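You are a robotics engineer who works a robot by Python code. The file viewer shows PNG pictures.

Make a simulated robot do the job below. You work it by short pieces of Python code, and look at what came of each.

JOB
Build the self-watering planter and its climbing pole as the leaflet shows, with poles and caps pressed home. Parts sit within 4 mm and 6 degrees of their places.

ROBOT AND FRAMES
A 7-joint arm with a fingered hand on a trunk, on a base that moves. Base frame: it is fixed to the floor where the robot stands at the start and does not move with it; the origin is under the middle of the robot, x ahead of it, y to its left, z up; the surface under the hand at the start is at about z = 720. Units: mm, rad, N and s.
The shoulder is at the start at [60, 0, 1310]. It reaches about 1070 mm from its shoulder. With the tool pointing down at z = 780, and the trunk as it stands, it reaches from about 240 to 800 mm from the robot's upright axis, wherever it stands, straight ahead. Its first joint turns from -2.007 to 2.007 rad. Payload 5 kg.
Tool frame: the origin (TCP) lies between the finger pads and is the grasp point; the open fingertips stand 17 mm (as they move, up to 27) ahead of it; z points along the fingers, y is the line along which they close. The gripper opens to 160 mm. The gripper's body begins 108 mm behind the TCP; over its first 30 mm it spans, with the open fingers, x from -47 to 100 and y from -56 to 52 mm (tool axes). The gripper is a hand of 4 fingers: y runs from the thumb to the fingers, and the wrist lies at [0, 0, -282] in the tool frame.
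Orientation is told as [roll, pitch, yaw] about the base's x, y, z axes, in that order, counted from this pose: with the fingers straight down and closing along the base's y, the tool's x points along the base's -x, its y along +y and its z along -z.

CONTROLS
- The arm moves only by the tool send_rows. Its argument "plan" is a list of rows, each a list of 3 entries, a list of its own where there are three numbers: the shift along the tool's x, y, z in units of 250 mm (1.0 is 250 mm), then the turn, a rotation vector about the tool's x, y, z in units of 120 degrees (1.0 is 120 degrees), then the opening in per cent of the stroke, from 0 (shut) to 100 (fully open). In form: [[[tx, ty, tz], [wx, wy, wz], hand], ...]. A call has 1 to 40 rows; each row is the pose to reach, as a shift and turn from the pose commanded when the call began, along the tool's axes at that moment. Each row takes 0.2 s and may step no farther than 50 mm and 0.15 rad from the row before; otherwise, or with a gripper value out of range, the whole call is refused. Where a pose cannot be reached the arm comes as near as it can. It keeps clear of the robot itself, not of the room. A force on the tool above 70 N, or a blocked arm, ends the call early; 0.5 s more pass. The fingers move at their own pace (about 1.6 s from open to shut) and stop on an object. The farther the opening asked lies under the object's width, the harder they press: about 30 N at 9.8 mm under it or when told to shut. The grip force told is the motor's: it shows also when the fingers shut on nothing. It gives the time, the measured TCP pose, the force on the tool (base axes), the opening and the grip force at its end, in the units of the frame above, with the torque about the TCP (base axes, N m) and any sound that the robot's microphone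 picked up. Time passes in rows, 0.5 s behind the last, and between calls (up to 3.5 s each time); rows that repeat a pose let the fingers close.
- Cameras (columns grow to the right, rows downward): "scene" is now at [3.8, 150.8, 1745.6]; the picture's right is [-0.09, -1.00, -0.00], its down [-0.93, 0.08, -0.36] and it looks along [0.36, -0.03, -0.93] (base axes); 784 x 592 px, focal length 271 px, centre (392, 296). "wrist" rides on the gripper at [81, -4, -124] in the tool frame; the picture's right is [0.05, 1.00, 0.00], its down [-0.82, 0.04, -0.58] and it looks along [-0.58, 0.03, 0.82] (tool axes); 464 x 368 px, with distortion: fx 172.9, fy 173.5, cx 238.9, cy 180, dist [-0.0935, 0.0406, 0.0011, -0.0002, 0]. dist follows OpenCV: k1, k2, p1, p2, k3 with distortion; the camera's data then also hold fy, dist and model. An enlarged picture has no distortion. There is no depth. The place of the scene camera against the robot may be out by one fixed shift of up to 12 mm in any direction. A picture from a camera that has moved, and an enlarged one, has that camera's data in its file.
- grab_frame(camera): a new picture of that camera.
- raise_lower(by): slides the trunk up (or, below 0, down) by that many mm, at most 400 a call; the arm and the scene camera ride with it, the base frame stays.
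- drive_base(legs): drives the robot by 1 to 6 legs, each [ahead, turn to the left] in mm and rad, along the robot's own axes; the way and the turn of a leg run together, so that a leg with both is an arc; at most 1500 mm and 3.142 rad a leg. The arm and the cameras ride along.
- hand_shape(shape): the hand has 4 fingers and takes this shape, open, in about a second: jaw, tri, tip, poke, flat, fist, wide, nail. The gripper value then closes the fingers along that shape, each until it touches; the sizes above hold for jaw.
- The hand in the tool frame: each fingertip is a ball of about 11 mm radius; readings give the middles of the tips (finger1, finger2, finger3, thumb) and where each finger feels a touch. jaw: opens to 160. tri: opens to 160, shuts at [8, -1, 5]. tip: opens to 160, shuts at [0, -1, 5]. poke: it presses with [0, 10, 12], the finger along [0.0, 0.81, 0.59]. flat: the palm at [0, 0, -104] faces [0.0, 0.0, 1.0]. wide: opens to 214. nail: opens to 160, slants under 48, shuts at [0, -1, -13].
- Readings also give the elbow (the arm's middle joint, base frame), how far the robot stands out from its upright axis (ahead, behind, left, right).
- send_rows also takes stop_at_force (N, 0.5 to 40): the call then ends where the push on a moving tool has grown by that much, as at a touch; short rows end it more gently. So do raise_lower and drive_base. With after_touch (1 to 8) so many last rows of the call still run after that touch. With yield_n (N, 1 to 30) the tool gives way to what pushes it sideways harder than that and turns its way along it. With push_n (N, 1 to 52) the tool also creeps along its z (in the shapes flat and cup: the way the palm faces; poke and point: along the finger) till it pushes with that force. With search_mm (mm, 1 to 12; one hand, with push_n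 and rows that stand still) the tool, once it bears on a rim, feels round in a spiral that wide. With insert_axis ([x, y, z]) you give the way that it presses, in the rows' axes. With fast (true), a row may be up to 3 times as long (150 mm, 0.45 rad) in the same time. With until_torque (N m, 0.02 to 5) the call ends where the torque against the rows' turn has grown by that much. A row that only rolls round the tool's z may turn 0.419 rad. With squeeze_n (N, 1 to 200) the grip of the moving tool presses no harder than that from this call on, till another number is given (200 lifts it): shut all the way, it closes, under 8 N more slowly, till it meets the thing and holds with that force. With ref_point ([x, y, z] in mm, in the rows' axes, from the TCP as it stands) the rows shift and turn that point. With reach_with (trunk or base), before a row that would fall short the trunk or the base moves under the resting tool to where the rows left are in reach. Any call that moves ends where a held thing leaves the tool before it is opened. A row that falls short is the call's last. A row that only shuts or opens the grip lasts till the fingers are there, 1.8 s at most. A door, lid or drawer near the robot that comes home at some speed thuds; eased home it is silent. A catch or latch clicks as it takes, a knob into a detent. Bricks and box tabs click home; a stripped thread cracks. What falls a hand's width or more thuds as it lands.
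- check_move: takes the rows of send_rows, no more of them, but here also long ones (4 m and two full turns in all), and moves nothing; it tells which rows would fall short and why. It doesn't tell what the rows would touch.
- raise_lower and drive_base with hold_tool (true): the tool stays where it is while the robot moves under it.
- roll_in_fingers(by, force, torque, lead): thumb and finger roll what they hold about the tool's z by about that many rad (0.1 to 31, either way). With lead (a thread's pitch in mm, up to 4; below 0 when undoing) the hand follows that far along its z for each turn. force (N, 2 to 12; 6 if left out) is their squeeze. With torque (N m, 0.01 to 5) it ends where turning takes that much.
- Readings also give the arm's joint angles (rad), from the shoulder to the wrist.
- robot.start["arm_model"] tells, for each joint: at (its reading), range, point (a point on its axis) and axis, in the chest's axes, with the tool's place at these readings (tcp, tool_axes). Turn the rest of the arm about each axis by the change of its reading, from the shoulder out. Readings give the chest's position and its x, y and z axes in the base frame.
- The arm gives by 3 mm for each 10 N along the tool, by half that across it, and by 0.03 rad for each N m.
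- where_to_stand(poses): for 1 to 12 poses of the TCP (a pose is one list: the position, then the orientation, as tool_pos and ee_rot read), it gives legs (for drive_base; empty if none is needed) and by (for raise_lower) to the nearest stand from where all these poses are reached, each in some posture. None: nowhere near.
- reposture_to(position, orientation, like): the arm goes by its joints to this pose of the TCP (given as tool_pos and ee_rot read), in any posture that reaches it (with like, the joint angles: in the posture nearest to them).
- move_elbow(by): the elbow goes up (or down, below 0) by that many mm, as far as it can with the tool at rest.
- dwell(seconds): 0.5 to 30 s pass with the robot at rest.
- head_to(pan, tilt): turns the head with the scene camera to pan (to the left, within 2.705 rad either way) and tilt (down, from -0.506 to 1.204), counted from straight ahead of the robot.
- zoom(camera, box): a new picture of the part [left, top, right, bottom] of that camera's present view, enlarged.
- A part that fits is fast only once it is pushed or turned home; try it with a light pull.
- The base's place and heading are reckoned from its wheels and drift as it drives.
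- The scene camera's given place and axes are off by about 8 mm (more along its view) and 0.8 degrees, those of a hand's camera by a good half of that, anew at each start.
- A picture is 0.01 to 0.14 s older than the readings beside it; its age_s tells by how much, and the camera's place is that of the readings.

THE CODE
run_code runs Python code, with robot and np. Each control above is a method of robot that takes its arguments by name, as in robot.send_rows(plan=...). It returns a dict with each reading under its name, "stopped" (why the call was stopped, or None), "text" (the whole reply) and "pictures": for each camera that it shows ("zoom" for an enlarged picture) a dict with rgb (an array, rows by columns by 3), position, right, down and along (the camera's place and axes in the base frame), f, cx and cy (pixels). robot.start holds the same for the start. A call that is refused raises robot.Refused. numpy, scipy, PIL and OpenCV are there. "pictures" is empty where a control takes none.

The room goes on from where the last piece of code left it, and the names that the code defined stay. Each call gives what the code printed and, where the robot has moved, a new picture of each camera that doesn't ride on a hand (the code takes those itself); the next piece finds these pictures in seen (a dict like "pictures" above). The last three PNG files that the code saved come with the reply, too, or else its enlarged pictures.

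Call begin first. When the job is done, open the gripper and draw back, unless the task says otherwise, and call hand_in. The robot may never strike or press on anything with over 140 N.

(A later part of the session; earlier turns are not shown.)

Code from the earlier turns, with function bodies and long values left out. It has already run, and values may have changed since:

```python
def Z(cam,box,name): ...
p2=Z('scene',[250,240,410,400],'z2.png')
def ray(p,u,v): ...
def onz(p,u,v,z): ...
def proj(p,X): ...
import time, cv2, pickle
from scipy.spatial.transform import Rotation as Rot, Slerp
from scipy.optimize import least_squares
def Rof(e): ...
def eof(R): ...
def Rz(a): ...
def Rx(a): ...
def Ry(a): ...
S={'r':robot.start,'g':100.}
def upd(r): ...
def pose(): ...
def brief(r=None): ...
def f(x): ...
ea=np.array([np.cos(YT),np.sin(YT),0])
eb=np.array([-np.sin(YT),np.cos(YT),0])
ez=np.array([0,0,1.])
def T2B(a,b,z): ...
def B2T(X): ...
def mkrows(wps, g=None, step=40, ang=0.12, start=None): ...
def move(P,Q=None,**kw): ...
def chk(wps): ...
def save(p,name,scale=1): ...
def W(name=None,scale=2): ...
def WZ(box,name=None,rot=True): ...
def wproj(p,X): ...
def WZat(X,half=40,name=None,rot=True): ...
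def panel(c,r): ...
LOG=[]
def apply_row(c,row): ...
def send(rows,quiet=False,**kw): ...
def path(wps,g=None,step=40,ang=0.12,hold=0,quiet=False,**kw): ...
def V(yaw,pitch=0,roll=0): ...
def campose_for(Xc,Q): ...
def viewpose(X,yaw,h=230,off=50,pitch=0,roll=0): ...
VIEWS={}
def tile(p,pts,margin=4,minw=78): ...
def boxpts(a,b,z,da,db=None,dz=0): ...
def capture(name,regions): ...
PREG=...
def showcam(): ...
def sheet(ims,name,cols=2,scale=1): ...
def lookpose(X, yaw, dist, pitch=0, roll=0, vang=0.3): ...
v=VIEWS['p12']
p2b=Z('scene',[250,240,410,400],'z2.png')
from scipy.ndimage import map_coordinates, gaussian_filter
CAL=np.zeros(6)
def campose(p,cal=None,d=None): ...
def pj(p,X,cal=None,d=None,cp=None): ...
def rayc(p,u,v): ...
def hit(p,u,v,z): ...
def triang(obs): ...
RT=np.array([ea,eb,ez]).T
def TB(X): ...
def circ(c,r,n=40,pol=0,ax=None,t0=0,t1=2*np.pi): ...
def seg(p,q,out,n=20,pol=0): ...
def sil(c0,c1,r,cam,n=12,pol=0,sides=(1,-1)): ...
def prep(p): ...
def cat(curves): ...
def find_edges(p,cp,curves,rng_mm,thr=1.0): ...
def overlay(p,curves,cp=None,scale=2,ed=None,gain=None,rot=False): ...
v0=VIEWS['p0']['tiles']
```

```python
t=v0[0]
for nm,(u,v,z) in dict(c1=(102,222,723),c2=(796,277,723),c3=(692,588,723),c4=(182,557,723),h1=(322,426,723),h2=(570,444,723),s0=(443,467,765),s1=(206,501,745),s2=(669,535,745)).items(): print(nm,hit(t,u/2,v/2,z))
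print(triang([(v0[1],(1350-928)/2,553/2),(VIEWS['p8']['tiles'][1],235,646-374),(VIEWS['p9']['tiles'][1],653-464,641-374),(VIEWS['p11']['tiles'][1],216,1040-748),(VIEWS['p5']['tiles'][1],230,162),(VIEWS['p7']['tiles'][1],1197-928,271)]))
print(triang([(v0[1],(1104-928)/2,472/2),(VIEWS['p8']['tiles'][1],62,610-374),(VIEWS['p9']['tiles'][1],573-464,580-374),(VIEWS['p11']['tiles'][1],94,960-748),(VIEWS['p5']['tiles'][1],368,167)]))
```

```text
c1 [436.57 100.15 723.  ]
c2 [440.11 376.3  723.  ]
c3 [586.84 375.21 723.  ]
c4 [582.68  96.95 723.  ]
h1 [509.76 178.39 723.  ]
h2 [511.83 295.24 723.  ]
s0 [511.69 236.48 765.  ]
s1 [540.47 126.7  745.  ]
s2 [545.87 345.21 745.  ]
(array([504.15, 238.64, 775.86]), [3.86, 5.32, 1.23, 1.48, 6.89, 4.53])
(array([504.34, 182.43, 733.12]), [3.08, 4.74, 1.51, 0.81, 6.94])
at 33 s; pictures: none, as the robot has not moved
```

```python
obs={'p0':[((1350-928)/2,553/2),((1104-928)/2,472/2),((1607-928)/2,507/2)],
'p5':[(230,162),(368,167),(85,102)],'p6':[(264,218),(255,304),(265,86)],'p7':[(269,271),None,(277,92)],
'p8':[(235,272),(62,236),(319,218)],'p9':[(189,267),(109,206),(359,253)],'p10':[(210,267),(80,236),(347,252)],'p11':[(216,292),(94,212),(348,227)]}
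def f(x):
    res=[]
    for k,o in obs.items():
        t=VIEWS[k]['tiles'][1]
        for j,uv in enumerate(o):
            if uv is not None: res+=list((pj(t,TB(x[6+3*j:9+3*j]),cal=x[:6])-uv)*250/t['f'])
    return np.r_[res,x[:3]/8*0.5,x[3:6]/0.01*0.5]
s=least_squares(f,np.r_[np.zeros(6),504,238,770,504,182,725,504,296,725],x_scale=np.r_[1,1,1,.003,.003,.003,np.ones(9)])
print(s.x[:3],s.x[3:6]*1000,s.x[6:].reshape(3,3)); print(s.fun)
CAL=s.x[:6].copy()
t=v0[0]
for nm,(u,v,z) in dict(c1=(102,222,s.x[11]),c2=(796,277,s.x[11]),c3=(692,588,s.x[11]),c4=(182,557,s.x[11]),s1=(206,501,s.x[11]+22),s2=(669,535,s.x[11]+22)).items(): print(nm,hit(t,u/2,v/2,z))
```

```text
[ 4.91 -3.73 -0.76] [ 1.82  2.47 -9.47] [[505.05 241.6  769.14]
 [505.07 184.08 725.06]
 [505.41 299.19 725.28]]
[ 0.24 -0.47  0.15 -0.45  0.53 -0.55 -0.56  0.41 -0.68 -0.49  0.14  0.49  0.56  0.91  0.22  0.34  0.53  0.17  0.04 -0.6   0.39 -0.31  0.38  0.6   0.62  0.81
  0.43  0.61  0.14  1.49 -0.23  0.73 -0.02  0.8  -0.32 -0.81 -0.33 -0.78 -0.22 -0.79 -0.62 -0.83 -0.76 -0.83 -0.67 -0.47  0.31 -0.23 -0.05  0.09  0.12 -0.47]
c1 [433.63 105.59 725.06]
c2 [434.6  378.14 725.06]
c3 [579.01 378.27 725.06]
c4 [577.96 103.88 725.06]
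s1 [535.92 133.1  747.06]
s2 [538.92 348.38 747.06]
at 33 s; pictures: none, as the robot has not moved
```

```python
def fit(model,x0,views,free=None,cal=False,pv=None,rngs=(3,2,1.2,0.8),prior=None,sig=0.25,thr=1.0,verbose=True,maxn=None):
    # model(x dict, cam pos in table coords, view key)-> curves ; views: dict key-> list of pictures
    global CAL
    x=dict(x0); free=list(x) if free is None else list(free); keys=list(views)
    c=CAL.copy(); D={k:np.zeros(6) for k in keys}; sc6=np.array([1,1,1,.003,.003,.003])
    def unpack(z):
        xx=dict(x); xx.update(zip(free,z[:len(free)])); i=len(free); cc=None; dd=D
        if cal: cc=z[i:i+6]*sc6; i+=6
        if pv: dd={k:z[i+6*j:i+6*j+6]*sc6 for j,k in enumerate(keys)}
        return xx,cc,dd
    z=np.r_[[x[k] for k in free],c/sc6 if cal else [],np.zeros(6*len(keys)) if pv else []]
    for rg in rngs:
        xx,cc,dd=unpack(z); E={}
        for k in keys:
            cp=campose(views[k][0],cc,dd[k]); cv_=model(xx,B2T(cp[0]),k)
            E[k]=[find_edges(p,cp,cv_,rg,thr) for p in views[k]]
            if len(cv_[0])>4:
                vis=np.concatenate([np.broadcast_to(q[4],len(q[0])) for q in cv_])
                for e in E[k]: e['ok']&=vis
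        def res(z,raw=False):
            xx,cc,dd=unpack(z); out=[]
            for k in keys:
                cp=campose(views[k][0],cc,dd[k]); X=TB(cat(model(xx,B2T(cp[0]),k))[0])
                for p,e in zip(views[k],E[k]):
                    o=e['ok']; r_=((pj(p,X[o],cp=cp)-e['e'][o])*e['n'][o]).sum(1)/e['sc'][o]
                    out.append(r_)
            r_=np.concatenate(out)
            if raw: return r_
            s_=max(sig,rg/5); r_=np.sign(r_)*np.sqrt(np.log1p((r_/s_)**2))*0.4
            ex=[]
            if pv: ex+=[dd[k]/np.array([pv[0]]*3+[pv[1]]*3) for k in keys]
            if prior: ex.append(np.array([(xx[k]-m)/sd for k,(m,sd) in prior.items()]))
            return np.concatenate([r_]+ex)
        s=least_squares(res,z,max_nfev=maxn or 12); z=s.x
    xx,cc,dd=unpack(z); rr=res(z,True)
    try: sd=np.sqrt(np.diag(np.linalg.pinv(s.jac.T@s.jac)))
    except Exception: sd=np.zeros(len(z))
    if verbose: print('n',len(rr),'med|r| %.2f'%np.median(np.abs(rr)),' '.join('%s=%.2f(%.2f)'%(k,xx[k],sd[i]) for i,k in enumerate(free)))
    return dict(x=xx,cal=cc,D=dd,E=E,views=views,model=model,sd=sd)
def show(F,items,name='s.png',cols=2,scale=2,edges=True,rot=False):
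    ims=[]
    for k,i in items:
        p=F['views'][k][i]; cp=campose(p,F['cal'],F['D'][k])
        ims.append(overlay(p,F['model'](F['x'],B2T(cp[0]),k),cp,scale,F['E'][k][i] if edges else None,rot=rot))
    sheet(ims,name,cols)
def vis(c,m=True): return tuple(c[:4])+(m,)
def xf(curves,Rm,t):
    return [(c[0]@Rm.T+t,c[1]@Rm.T,c[2]@Rm.T)+tuple(c[3:]) for c in curves]
def plate_model(x,cam,k=None):
    Rm=Rz(np.radians(x['yaw']))@Ry(np.radians(x.get('ty',0)))@Rx(np.radians(x.get('tx',0))); t=np.array([x['a'],x['b'],x['z']]); cl=Rm.T@(cam-t)
    L,Wd,th=x['L']/2,x['W']/2,x['th']; cs=[]
    if not x.get('noedge'):
      for p,q,o in (((-Wd,-L+3),(-Wd,L-3),(-1,0)),((Wd,-L+3),(Wd,L-3),(1,0)),((-Wd+3,-L),(Wd-3,-L),(0,-1)),((-Wd+3,L),(Wd-3,L),(0,1))):
        facing=(cl[:2]-p)@np.array(o)>0; zz=-th if facing else 0
        cs.append(vis(seg(p+(zz,),q+(zz,),o+(0,),30,1)))
    for sgn in (-1,1):
        c=circ((0,sgn*x['hd'],0),x['hr'],36,-1); far=((cl[:2]-c[0][:,:2])*c[2][:,:2]).sum(1)<0
        P_=c[0].copy(); P_[far,2]=-th; cs.append((P_,c[1],c[2],-1,True))
    for (u,v,h,ri,ro) in ((0,0,x['h0'],x['ri0'],x['ro0']),(x['u1'],x['v1'],x['h1'],x['ri1'],x['ro1']),(x['u2'],x['v2'],x['h2'],x['ri2'],x['ro2'])):
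        cs.append(vis(circ((u,v,h-1.2),ri,36,1)))
        c=circ((u,v,h),ro,36,-1); cs.append(vis(c))
    return xf(cs,Rm,t)
px=dict(a=505.5,b=241.6,z=725.5,yaw=0,L=273,W=144,th=3,hd=57.5,hr=15.5,h0=44,ri0=9.3,ro0=16,u1=31,v1=-108,h1=23,ri1=9.3,ro1=13,u2=32,v2=107,h2=23,ri2=15,ro2=19)
PV={('p%d'%i):VIEWS['p%d'%i]['tiles'] for i in range(12)}
t0=time.time()
F=fit(plate_model,px,PV,cal=True,rngs=(3,2,1.2),maxn=8)
print(F['cal'][:3],F['cal'][3:]*1000,time.time()-t0)
show(F,[('p0',1),('p0',2),('p8',3),('p11',1)])
```

```text
n 8975 med|r| 0.40 a=505.48(0.03) b=241.48(0.03) z=723.76(0.12) yaw=-0.34(0.04) L=277.61(0.20) W=147.68(0.13) th=0.49(0.17) hd=57.71(0.05) hr=14.31(0.04) h0=46.77(0.14) ri0=9.24(0.04) ro0=16.79(0.04) u1=29.69(0.07) v1=-107.42(0.12) h1=27.01(0.18) ri1=9.23(0.04) ro1=13.29(0.05) u2=29.33(0.07) v2=107.25(0.07) h2=26.46(0.14) ri2=14.25(0.04) ro2=18.31(0.04)
[ 5.58 -4.55 -2.39] [ -2.1    0.89 -10.79] 18.770530223846436
at 33 s; pictures: s.png
```

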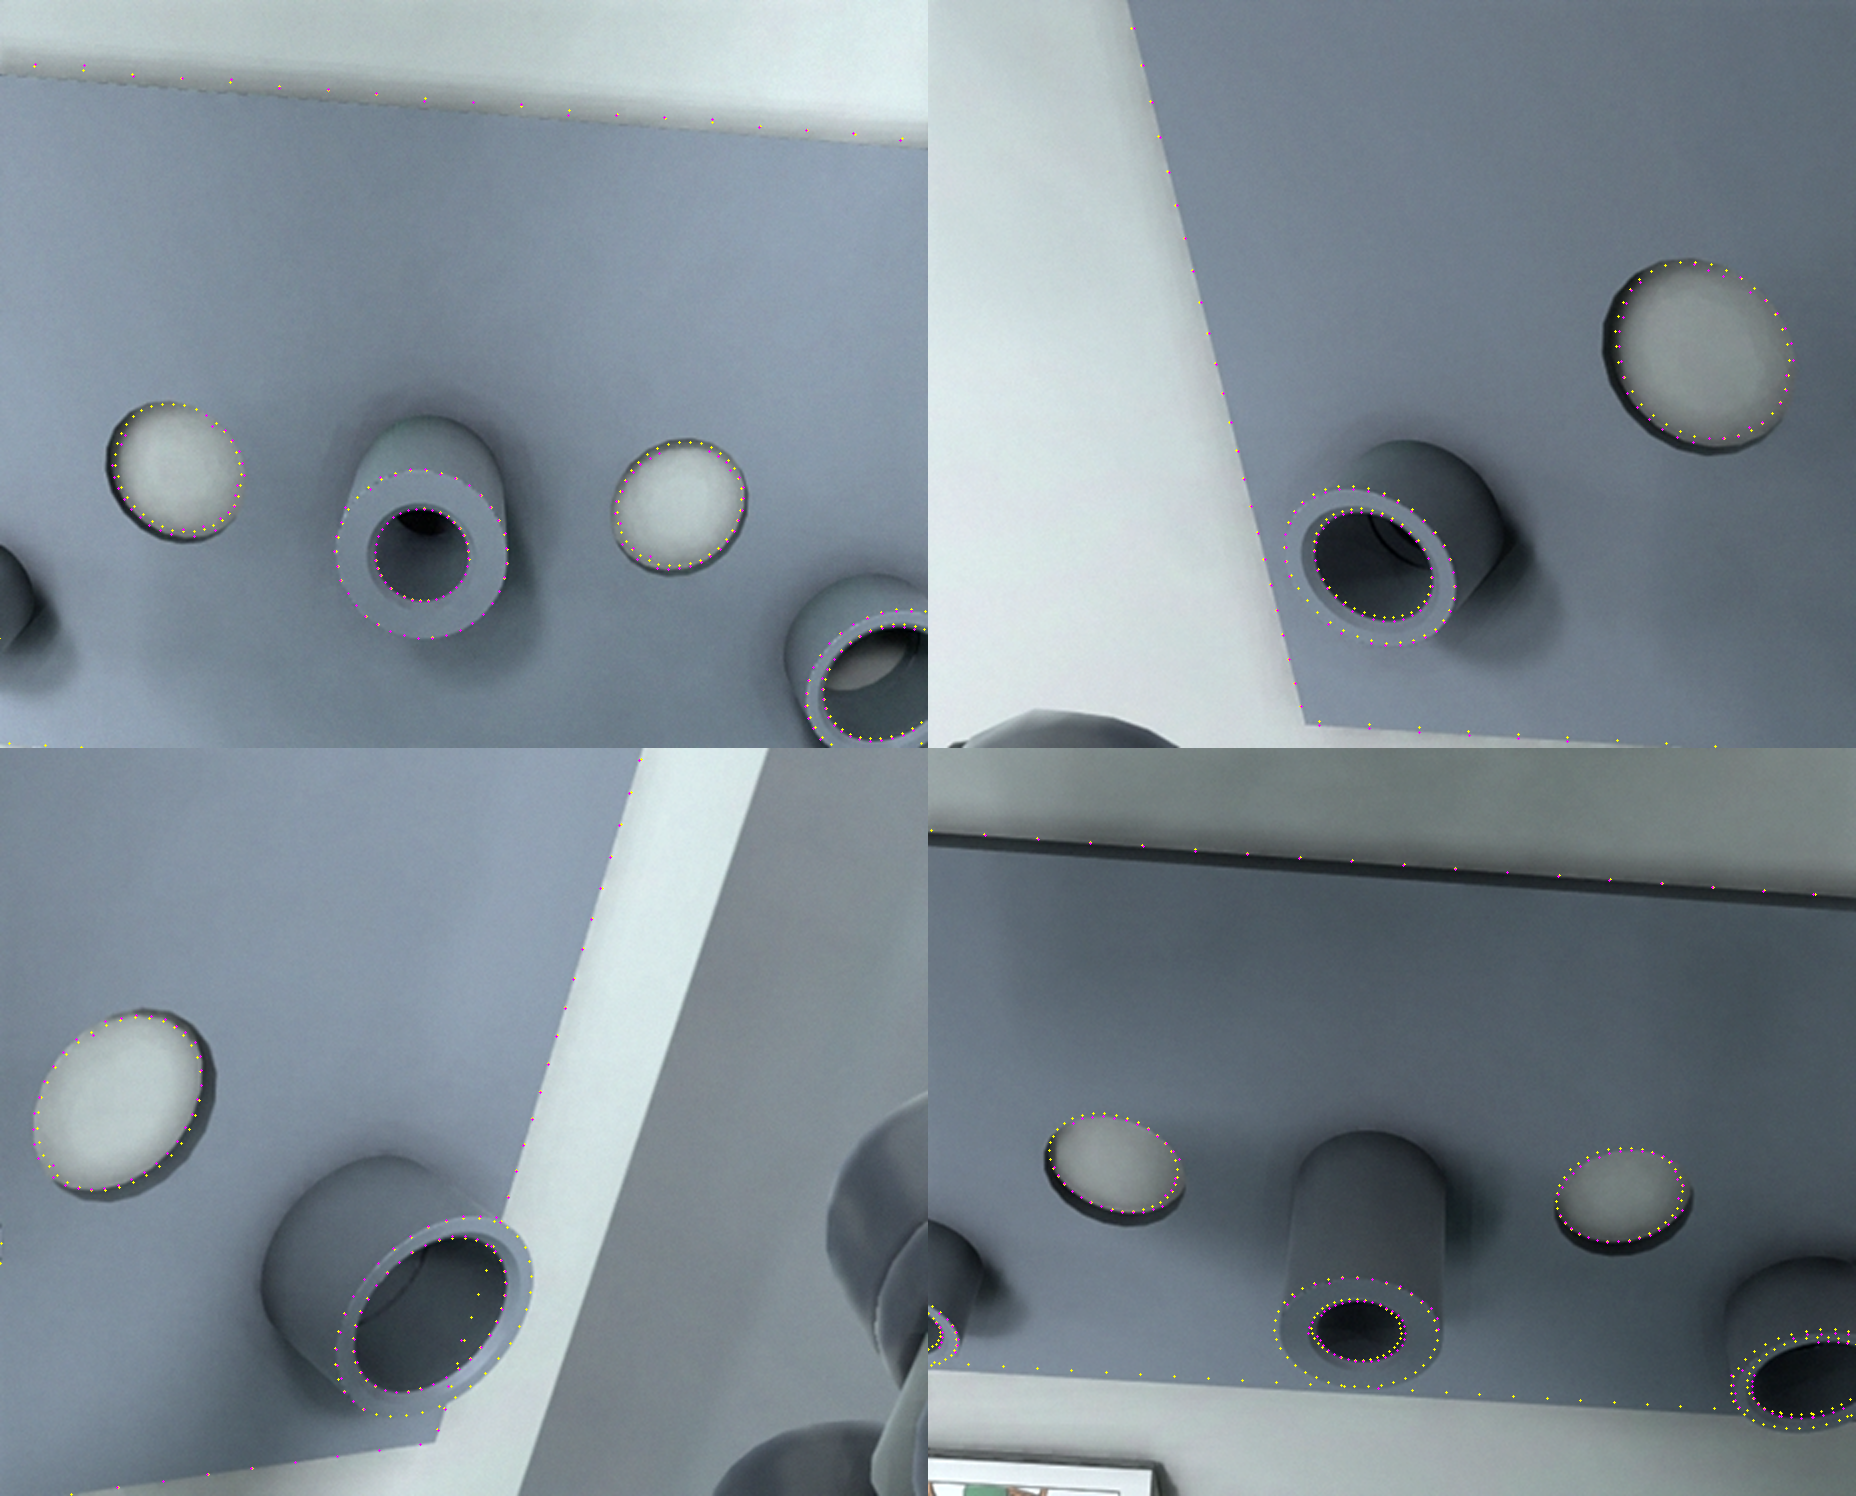

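```python
import inspect
POW={'p':1.0}
def find_edges(p,cp,curves,rng_mm,thr=1.0):
    X,Tg,O,pol=cat(curves); XB=TB(X); uv=pj(p,XB,cp=cp); t=pj(p,TB(X+Tg*0.1),cp=cp)-uv; o=pj(p,TB(X+O*0.1),cp=cp)-uv
    nrm=np.stack([t[:,1],-t[:,0]],-1); nrm/=np.linalg.norm(nrm,axis=1,keepdims=True)+1e-12
    nrm*=np.sign((nrm*o).sum(1))[:,None]
    dep=(XB-cp[0])@cp[1][:,2]; sc=p['f']/np.maximum(dep,1)
    k=np.maximum(rng_mm*sc,1.8); s=np.linspace(-1,1,41)[None,:]*k[:,None]
    g=prep(p); H,Wd=g.shape[:2]
    def samp(off):
        U=uv[:,0:1]+nrm[:,0:1]*(s+off); Vv=uv[:,1:2]+nrm[:,1:2]*(s+off)
        return np.stack([map_coordinates(g[...,c],[Vv,U],order=1,mode='nearest') for c in range(3)],-1)
    d=samp(0.7)-samp(-0.7); mag=np.linalg.norm(d,axis=-1)/np.sqrt(3); lum=d.mean(-1)
    mag=np.where((pol[:,None]*lum)<0,0,mag)
    loc=np.zeros_like(mag,bool); loc[:,1:-1]=(mag[:,1:-1]>=mag[:,:-2])&(mag[:,1:-1]>mag[:,2:])
    score=np.where(loc,mag**POW['p']*np.exp(-0.5*(np.linspace(-1,1,41)/1.0)**2),0)
    j=score.argmax(1); i=np.arange(len(j)); jj=np.clip(j,1,39)
    # centroid of the gradient peak
    w=np.clip(mag-0.6*mag[i,jj][:,None],0,None)*(np.abs(s-s[i,jj][:,None])<1.8)
    off=(w*s).sum(1)/(w.sum(1)+1e-9); b=mag[i,jj]
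    ok=(score[i,j]>0)&(b>thr)&(b>0.6*mag.max(1))&(dep>20)&(uv[:,0]>3)&(uv[:,0]<Wd-4)&(uv[:,1]>3)&(uv[:,1]<H-4)
    return dict(ok=ok,e=uv+nrm*off[:,None],n=nrm,sc=sc)
CAL=F['cal'].copy()
px=dict(F['x']); px.update(z=726,th=4,hr=15,h0=44.5,h1=24.7,h2=24.3,L=274,W=144)
t0=time.time()
F=fit(plate_model,px,PV,cal=True,rngs=(3.5,2.5),maxn=8,thr=2.5)
print(F['cal'][:3],F['cal'][3:]*1000,time.time()-t0)
CAL=F['cal'].copy()
F=fit(plate_model,F['x'],PV,cal=True,pv=(0.7,0.002),rngs=(2,1.0),maxn=5,thr=2.5)
print(F['cal'][:3],F['cal'][3:]*1000,time.time()-t0)
for k,d in F['D'].items(): print(k,d[:3],d[3:]*1000)
show(F,[('p0',1),('p0',2),('p8',3),('p11',1)])
```

```text
n 9775 med|r| 0.55 a=505.49(0.05) b=241.24(0.05) z=723.58(0.21) yaw=-0.43(0.06) L=277.16(0.36) W=147.94(0.21) th=0.02(0.29) hd=57.68(0.10) hr=13.82(0.07) h0=46.54(0.25) ri0=9.40(0.07) ro0=16.90(0.07) u1=29.57(0.11) v1=-107.30(0.18) h1=27.08(0.28) ri1=9.26(0.06) ro1=13.32(0.08) u2=29.30(0.11) v2=107.37(0.13) h2=26.57(0.25) ri2=14.31(0.06) ro2=18.34(0.07)
[ 5.68 -4.36 -2.15] [-1.03 -0.18 -9.1 ] 10.575923681259155
n 9268 med|r| 0.20 a=505.10(0.33) b=241.14(0.27) z=722.25(1.03) yaw=-0.51(0.16) L=279.25(2.24) W=148.44(1.19) th=1.06(0.18) hd=58.15(0.47) hr=14.22(0.12) h0=46.56(0.40) ri0=9.35(0.08) ro0=16.96(0.14) u1=30.06(0.25) v1=-108.65(0.87) h1=26.24(0.25) ri1=9.35(0.08) ro1=13.43(0.11) u2=29.66(0.24) v2=108.23(0.87) h2=26.84(0.25) ri2=14.38(0.12) ro2=18.53(0.15)
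[ 5.27 -3.15 -2.91] [ 4.94  0.74 -7.33] 32.16015076637268
p0 [-0.09 -0.03 -0.81] [0.88 0.36 1.46]
p1 [-0.13  1.4   0.32] [-0.7   3.14  0.82]
p2 [ 0.73 -1.   -0.28] [1.65 1.23 1.36]
p3 [ 0.09 -0.31  0.53] [-1.66 -1.87 -2.54]
p4 [-0.24  0.27 -0.15] [-3.2  -0.58 -1.13]
p5 [-0.2  -0.23  1.31] [-1.57  2.25 -0.62]
p6 [ 0.45  0.63 -0.63] [-0.83 -1.97 -1.42]
p7 [ 0.7  -0.78  0.9 ] [-0.4  -1.58 -2.98]
p8 [ 0.04  0.43 -0.42] [ 0.76 -2.3   1.81]
p9 [-0.01  0.45 -0.56] [-0.91  1.18  1.23]
p10 [-0.68 -0.59 -0.11] [2.81 0.74 0.86]
p11 [-0.66 -0.25 -0.1 ] [ 3.17 -0.6   1.16]
at 33 s; pictures: s.png
```

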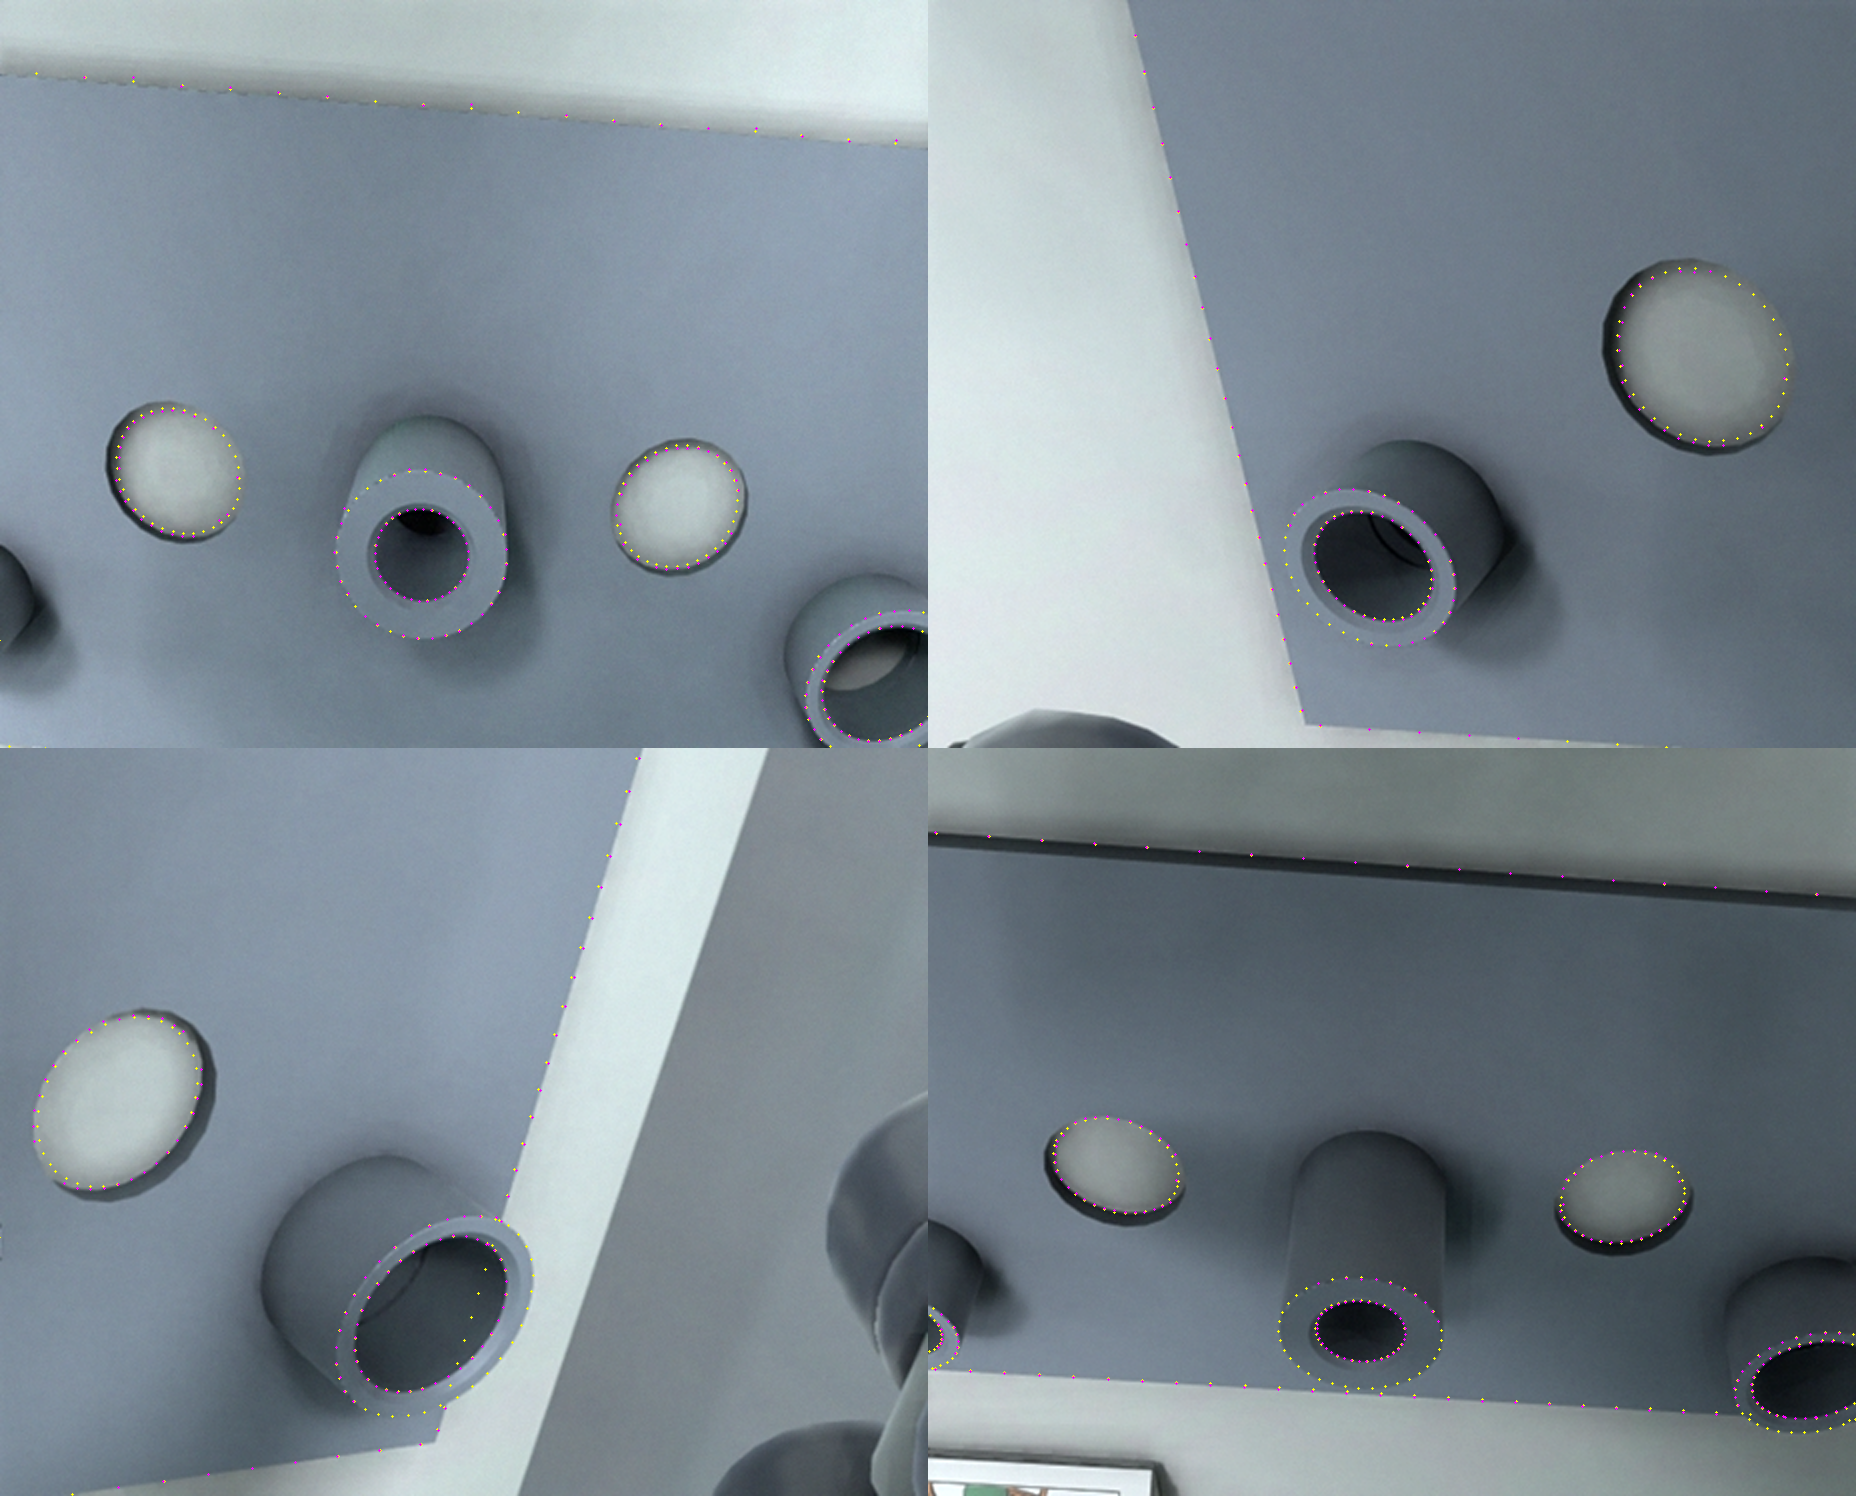

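```python
def plate_model(x,cam,k=None):
    Rm=Rz(np.radians(x['yaw']))@Ry(np.radians(x.get('ty',0)))@Rx(np.radians(x.get('tx',0))); t=np.array([x['a'],x['b'],x['z']]); cl=Rm.T@(cam-t)
    L,Wd,th=x['L']/2,x['W']/2,x['th']; cs=[]
    if not x.get('noedge'):
      for p,q,o in (((-Wd,-L+3),(-Wd,L-3),(-1,0)),((Wd,-L+3),(Wd,L-3),(1,0)),((-Wd+3,-L),(Wd-3,-L),(0,-1)),((-Wd+3,L),(Wd-3,L),(0,1))):
        fc=(cl[:2]-p)@np.array(o)/cl[2]
        cs.append(vis(seg(p+(0,),q+(0,),o+(0,),30,1),fc<-0.05))
        cs.append(vis(seg(p+(0,),q+(0,),o+(0,),30,-1),fc>0.3))
        cs.append(vis(seg(p+(-th,),q+(-th,),o+(0,),30,1),fc>0.3))
    for sgn in (-1,1):
        c=circ((0,sgn*x['hd'],0),x['hr'],36,1); fc=((cl[:2]-c[0][:,:2])*c[2][:,:2]).sum(1)/cl[2]
        cs.append(vis(c,fc<-0.2))
        cs.append(vis(circ((0,sgn*x['hd'],-th),x['hr'],36,-1),fc<-0.25))
        cs.append(vis(circ((0,sgn*x['hd'],0),x['hr'],36,0),fc>0.2))
    for (u,v,h,ri,ro) in ((0,0,x['h0'],x['ri0'],x['ro0']),(x['u1'],x['v1'],x['h1'],x['ri1'],x['ro1']),(x['u2'],x['v2'],x['h2'],x['ri2'],x['ro2'])):
        c=circ((u,v,h-x['ch']),ri,36,1); fc=((cl[:2]-c[0][:,:2])*c[2][:,:2]).sum(1)/(cl[2]-h)
        cs.append(vis(c,fc<0.5))
        c=circ((u,v,h),ro,36,-1); cs.append(vis(c))
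    return xf(cs,Rm,t)
CAL=F['cal'].copy()
px=dict(F['x']); px.update(z=725,th=4,hr=15.5,h0=44,h1=24,h2=24,L=275,W=145,ch=1.2)
F=fit(plate_model,px,PV,cal=True,pv=(0.7,0.002),rngs=(2.5,1.5,0.8),maxn=5,thr=2.0)
print(F['cal'][:3],F['cal'][3:]*1000)
for k,d in F['D'].items(): print(k,d[:3],d[3:]*1000)
show(F,[('p0',1),('p0',2),('p8',3),('p11',1)])
```

```text
n 8739 med|r| 0.12 a=505.13(0.33) b=240.90(0.26) z=725.44(1.00) yaw=-0.59(0.15) L=275.09(2.21) W=145.76(1.17) th=4.98(0.09) hd=57.80(0.47) hr=15.79(0.13) h0=44.47(0.38) ri0=9.31(0.08) ro0=16.84(0.14) u1=29.86(0.25) v1=-107.66(0.87) h1=24.60(0.24) ri1=9.29(0.08) ro1=13.31(0.11) u2=29.81(0.25) v2=107.54(0.86) h2=24.60(0.24) ri2=14.29(0.12) ro2=18.41(0.15) ch=1.17(0.07)
[ 5.1  -3.43 -2.06] [ 2.72  0.54 -5.06]
p0 [-0.05 -0.19 -0.7 ] [ 0.33 -0.74  0.59]
p1 [-0.23  1.26  0.48] [-0.26  1.83  0.03]
p2 [ 0.81 -1.03 -0.25] [1.76 0.85 1.72]
p3 [ 0.05 -0.45  0.47] [-1.23 -1.07 -1.09]
p4 [-0.25  0.22 -0.1 ] [-1.36  0.47 -0.68]
p5 [ 0.08 -0.32  1.09] [-0.2   1.57 -0.05]
p6 [ 0.46  0.57 -0.46] [-0.88 -0.14 -0.75]
p7 [0.42 0.01 0.43] [ 0.45  0.19 -0.3 ]
p8 [ 0.01  0.41 -0.03] [-0.21 -0.78  0.19]
p9 [ 0.05  0.71 -0.6 ] [-0.71 -1.09  0.5 ]
p10 [-0.62 -0.67 -0.12] [ 1.55 -0.12  0.44]
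p11 [-0.74 -0.52 -0.2 ] [ 0.76 -0.98 -0.6 ]
at 33 s; pictures: s.png
```

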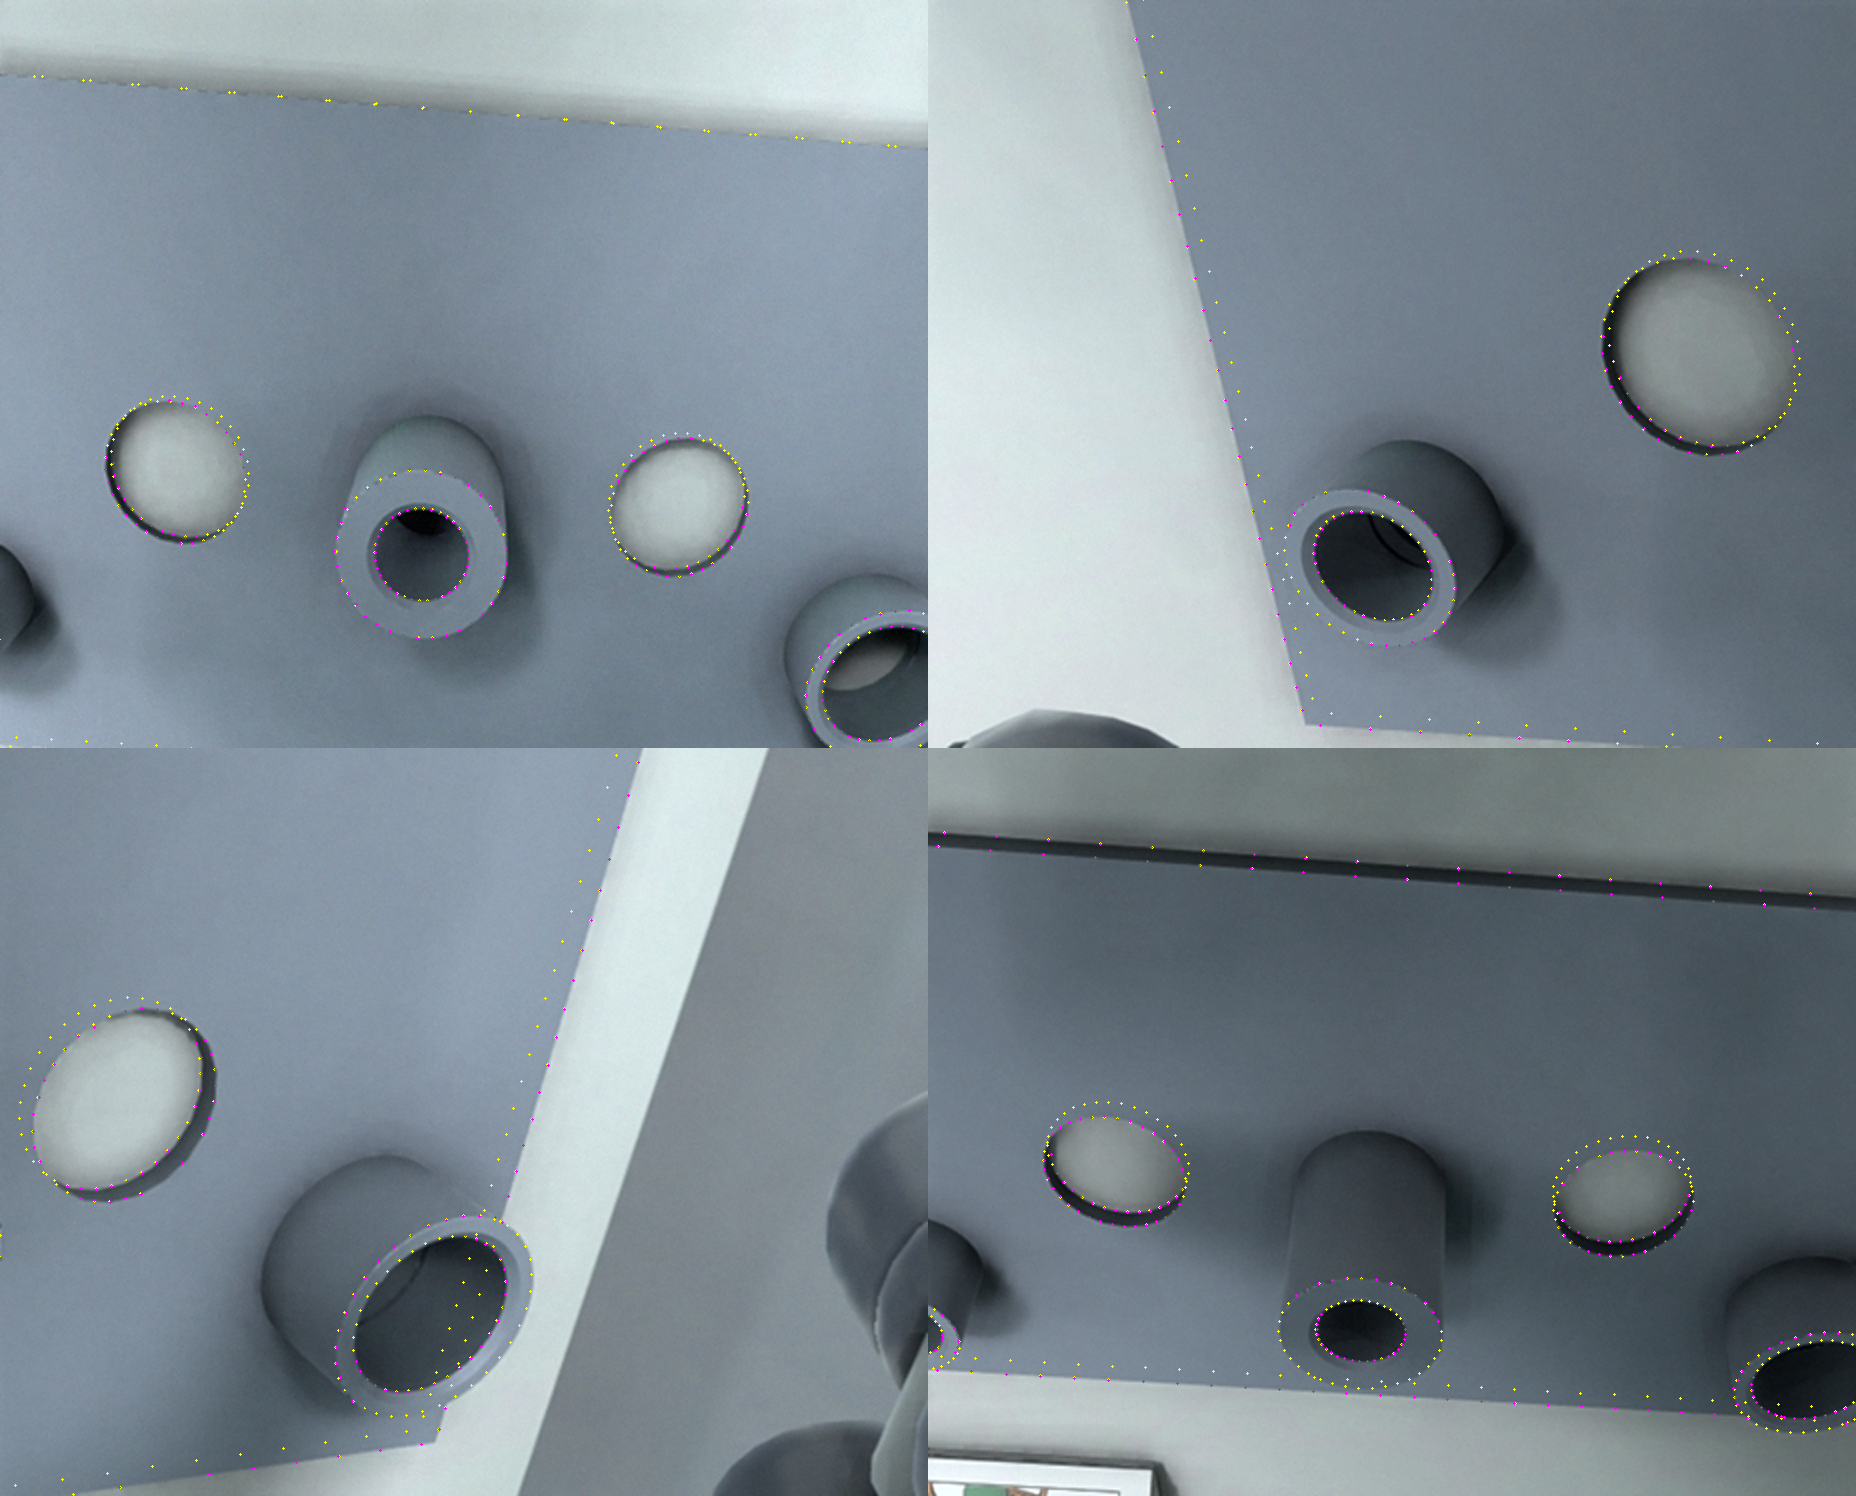

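```python
CAL=F['cal'].copy(); PX=dict(F['x'])
pickle.dump((CAL,PX),open('cal.pkl','wb'))
t=VIEWS['p12']['tiles']
print(hit(t[2],(1160-928),186,770),hit(t[1],618-464,196,725),hit(t[1],823-464,30,725),hit(t[1],769-464,332,725))
# correct my record of the commanded pose by the mean residual
errs=np.array([np.r_[np.array(r['tool_pos'])-c[0],Rot.from_matrix(Rof(r['ee_rot'])@c[1].T).as_rotvec()*1000] for c,r in LOG]); print(errs.mean(0),errs.std(0))
m=errs.mean(0); S['cmd']=(S['cmd'][0]+m[:3],Rot.from_rotvec(m[3:]/1000).as_matrix()@S['cmd'][1]); LOG.clear()
TUBC=T2B(405,-167,790)
TREG=[boxpts(405,-167,720,90,155,100),boxpts(405,-60,750,90,50,70),boxpts(405,-274,750,90,50,70)]
P,Q=lookpose(TUBC,0,300,0,0,0.3); print(B2T(P))
path([(T2B(488,247,930),V(0)),(P,Q)],hold=1); capture('t0',TREG)
for i,(yaw,pit,rol) in enumerate([(1.2,0,0),(-1.2,0,0),(0,-0.3,0)]):
    P,Q=lookpose(TUBC,yaw,310,pit,rol,0.35); print(B2T(P))
    move(P,Q,hold=1,ang=0.13); print(S['r']['joint angles'],S['r']['elbow']); capture('t%d'%(i+1),TREG)
sheet([overlay(VIEWS['t%d'%i]['tiles'][0],None) for i in range(4)],'s.png',2)
```

```text
[488.06 155.39 770.  ] [489.83 212.07 725.  ] [419.46 292.14 725.  ] [563.78 291.09 725.  ]
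[ 1.25  0.66  0.23 -2.76 -2.36 -0.01] [0.75 0.66 0.9  2.23 3.32 3.03]
[ 397.34 -163.    952.6 ]
t 36.3 abz [ 395.74 -165.5   953.4 ] rot [0.005, -0.003, 0.382] err [-0.56 -2.91  0.8 ] [ 5.76 -0.93  2.01] F [-0.1, 0.4, 0.0] M [-0.03, -0.01, -0.02] w 160.1 ff 0.0 stop None
[ 392.1  -189.13  957.21]
t 38.7 abz [ 392.27 -188.23  956.4 ] rot [0.005, -0.001, 1.581] err [-0.19  0.9  -0.81] [0.95 5.01 1.  ] F [0.7, 0.1, 1.2] M [-0.01, -0.01, 0.01] w 160.1 ff 0.0 stop None
[0.541, 0.648, 0.492, 2.325, -1.023, 0.428, -2.515] [292.8, -119.0, 1597.1]
[ 399.56 -141.97  957.21]
t 43.1 abz [ 399.26 -142.67  955.8 ] rot [0.003, -0.003, -0.824] err [-0.02 -0.76 -1.41] [-0.16 -4.24 -4.  ] F [0.0, 0.2, 0.2] M [0.0, 0.0, 0.02] w 160.1 ff 0.0 stop None
[-0.01, 0.567, 0.035, 2.361, -0.157, 0.243, -0.674] [301.8, 4.0, 1613.1]
[ 331.42 -163.    942.26]
t 44.7 abz [ 363.22 -154.44  947.5 ] rot [0.05, -0.16, -0.169] err [26.36 19.74  5.24] [  34.12  146.07 -536.58] F [0.6, -0.3, -0.1] M [0.02, -0.01, 0.03] w 160.1 ff 0.0 stop None
[-0.021, 0.555, -0.073, 2.559, -0.424, -0.175, -0.932] [299.3, 3.4, 1618.3]
at 45 s; pictures: scene, s.png
```

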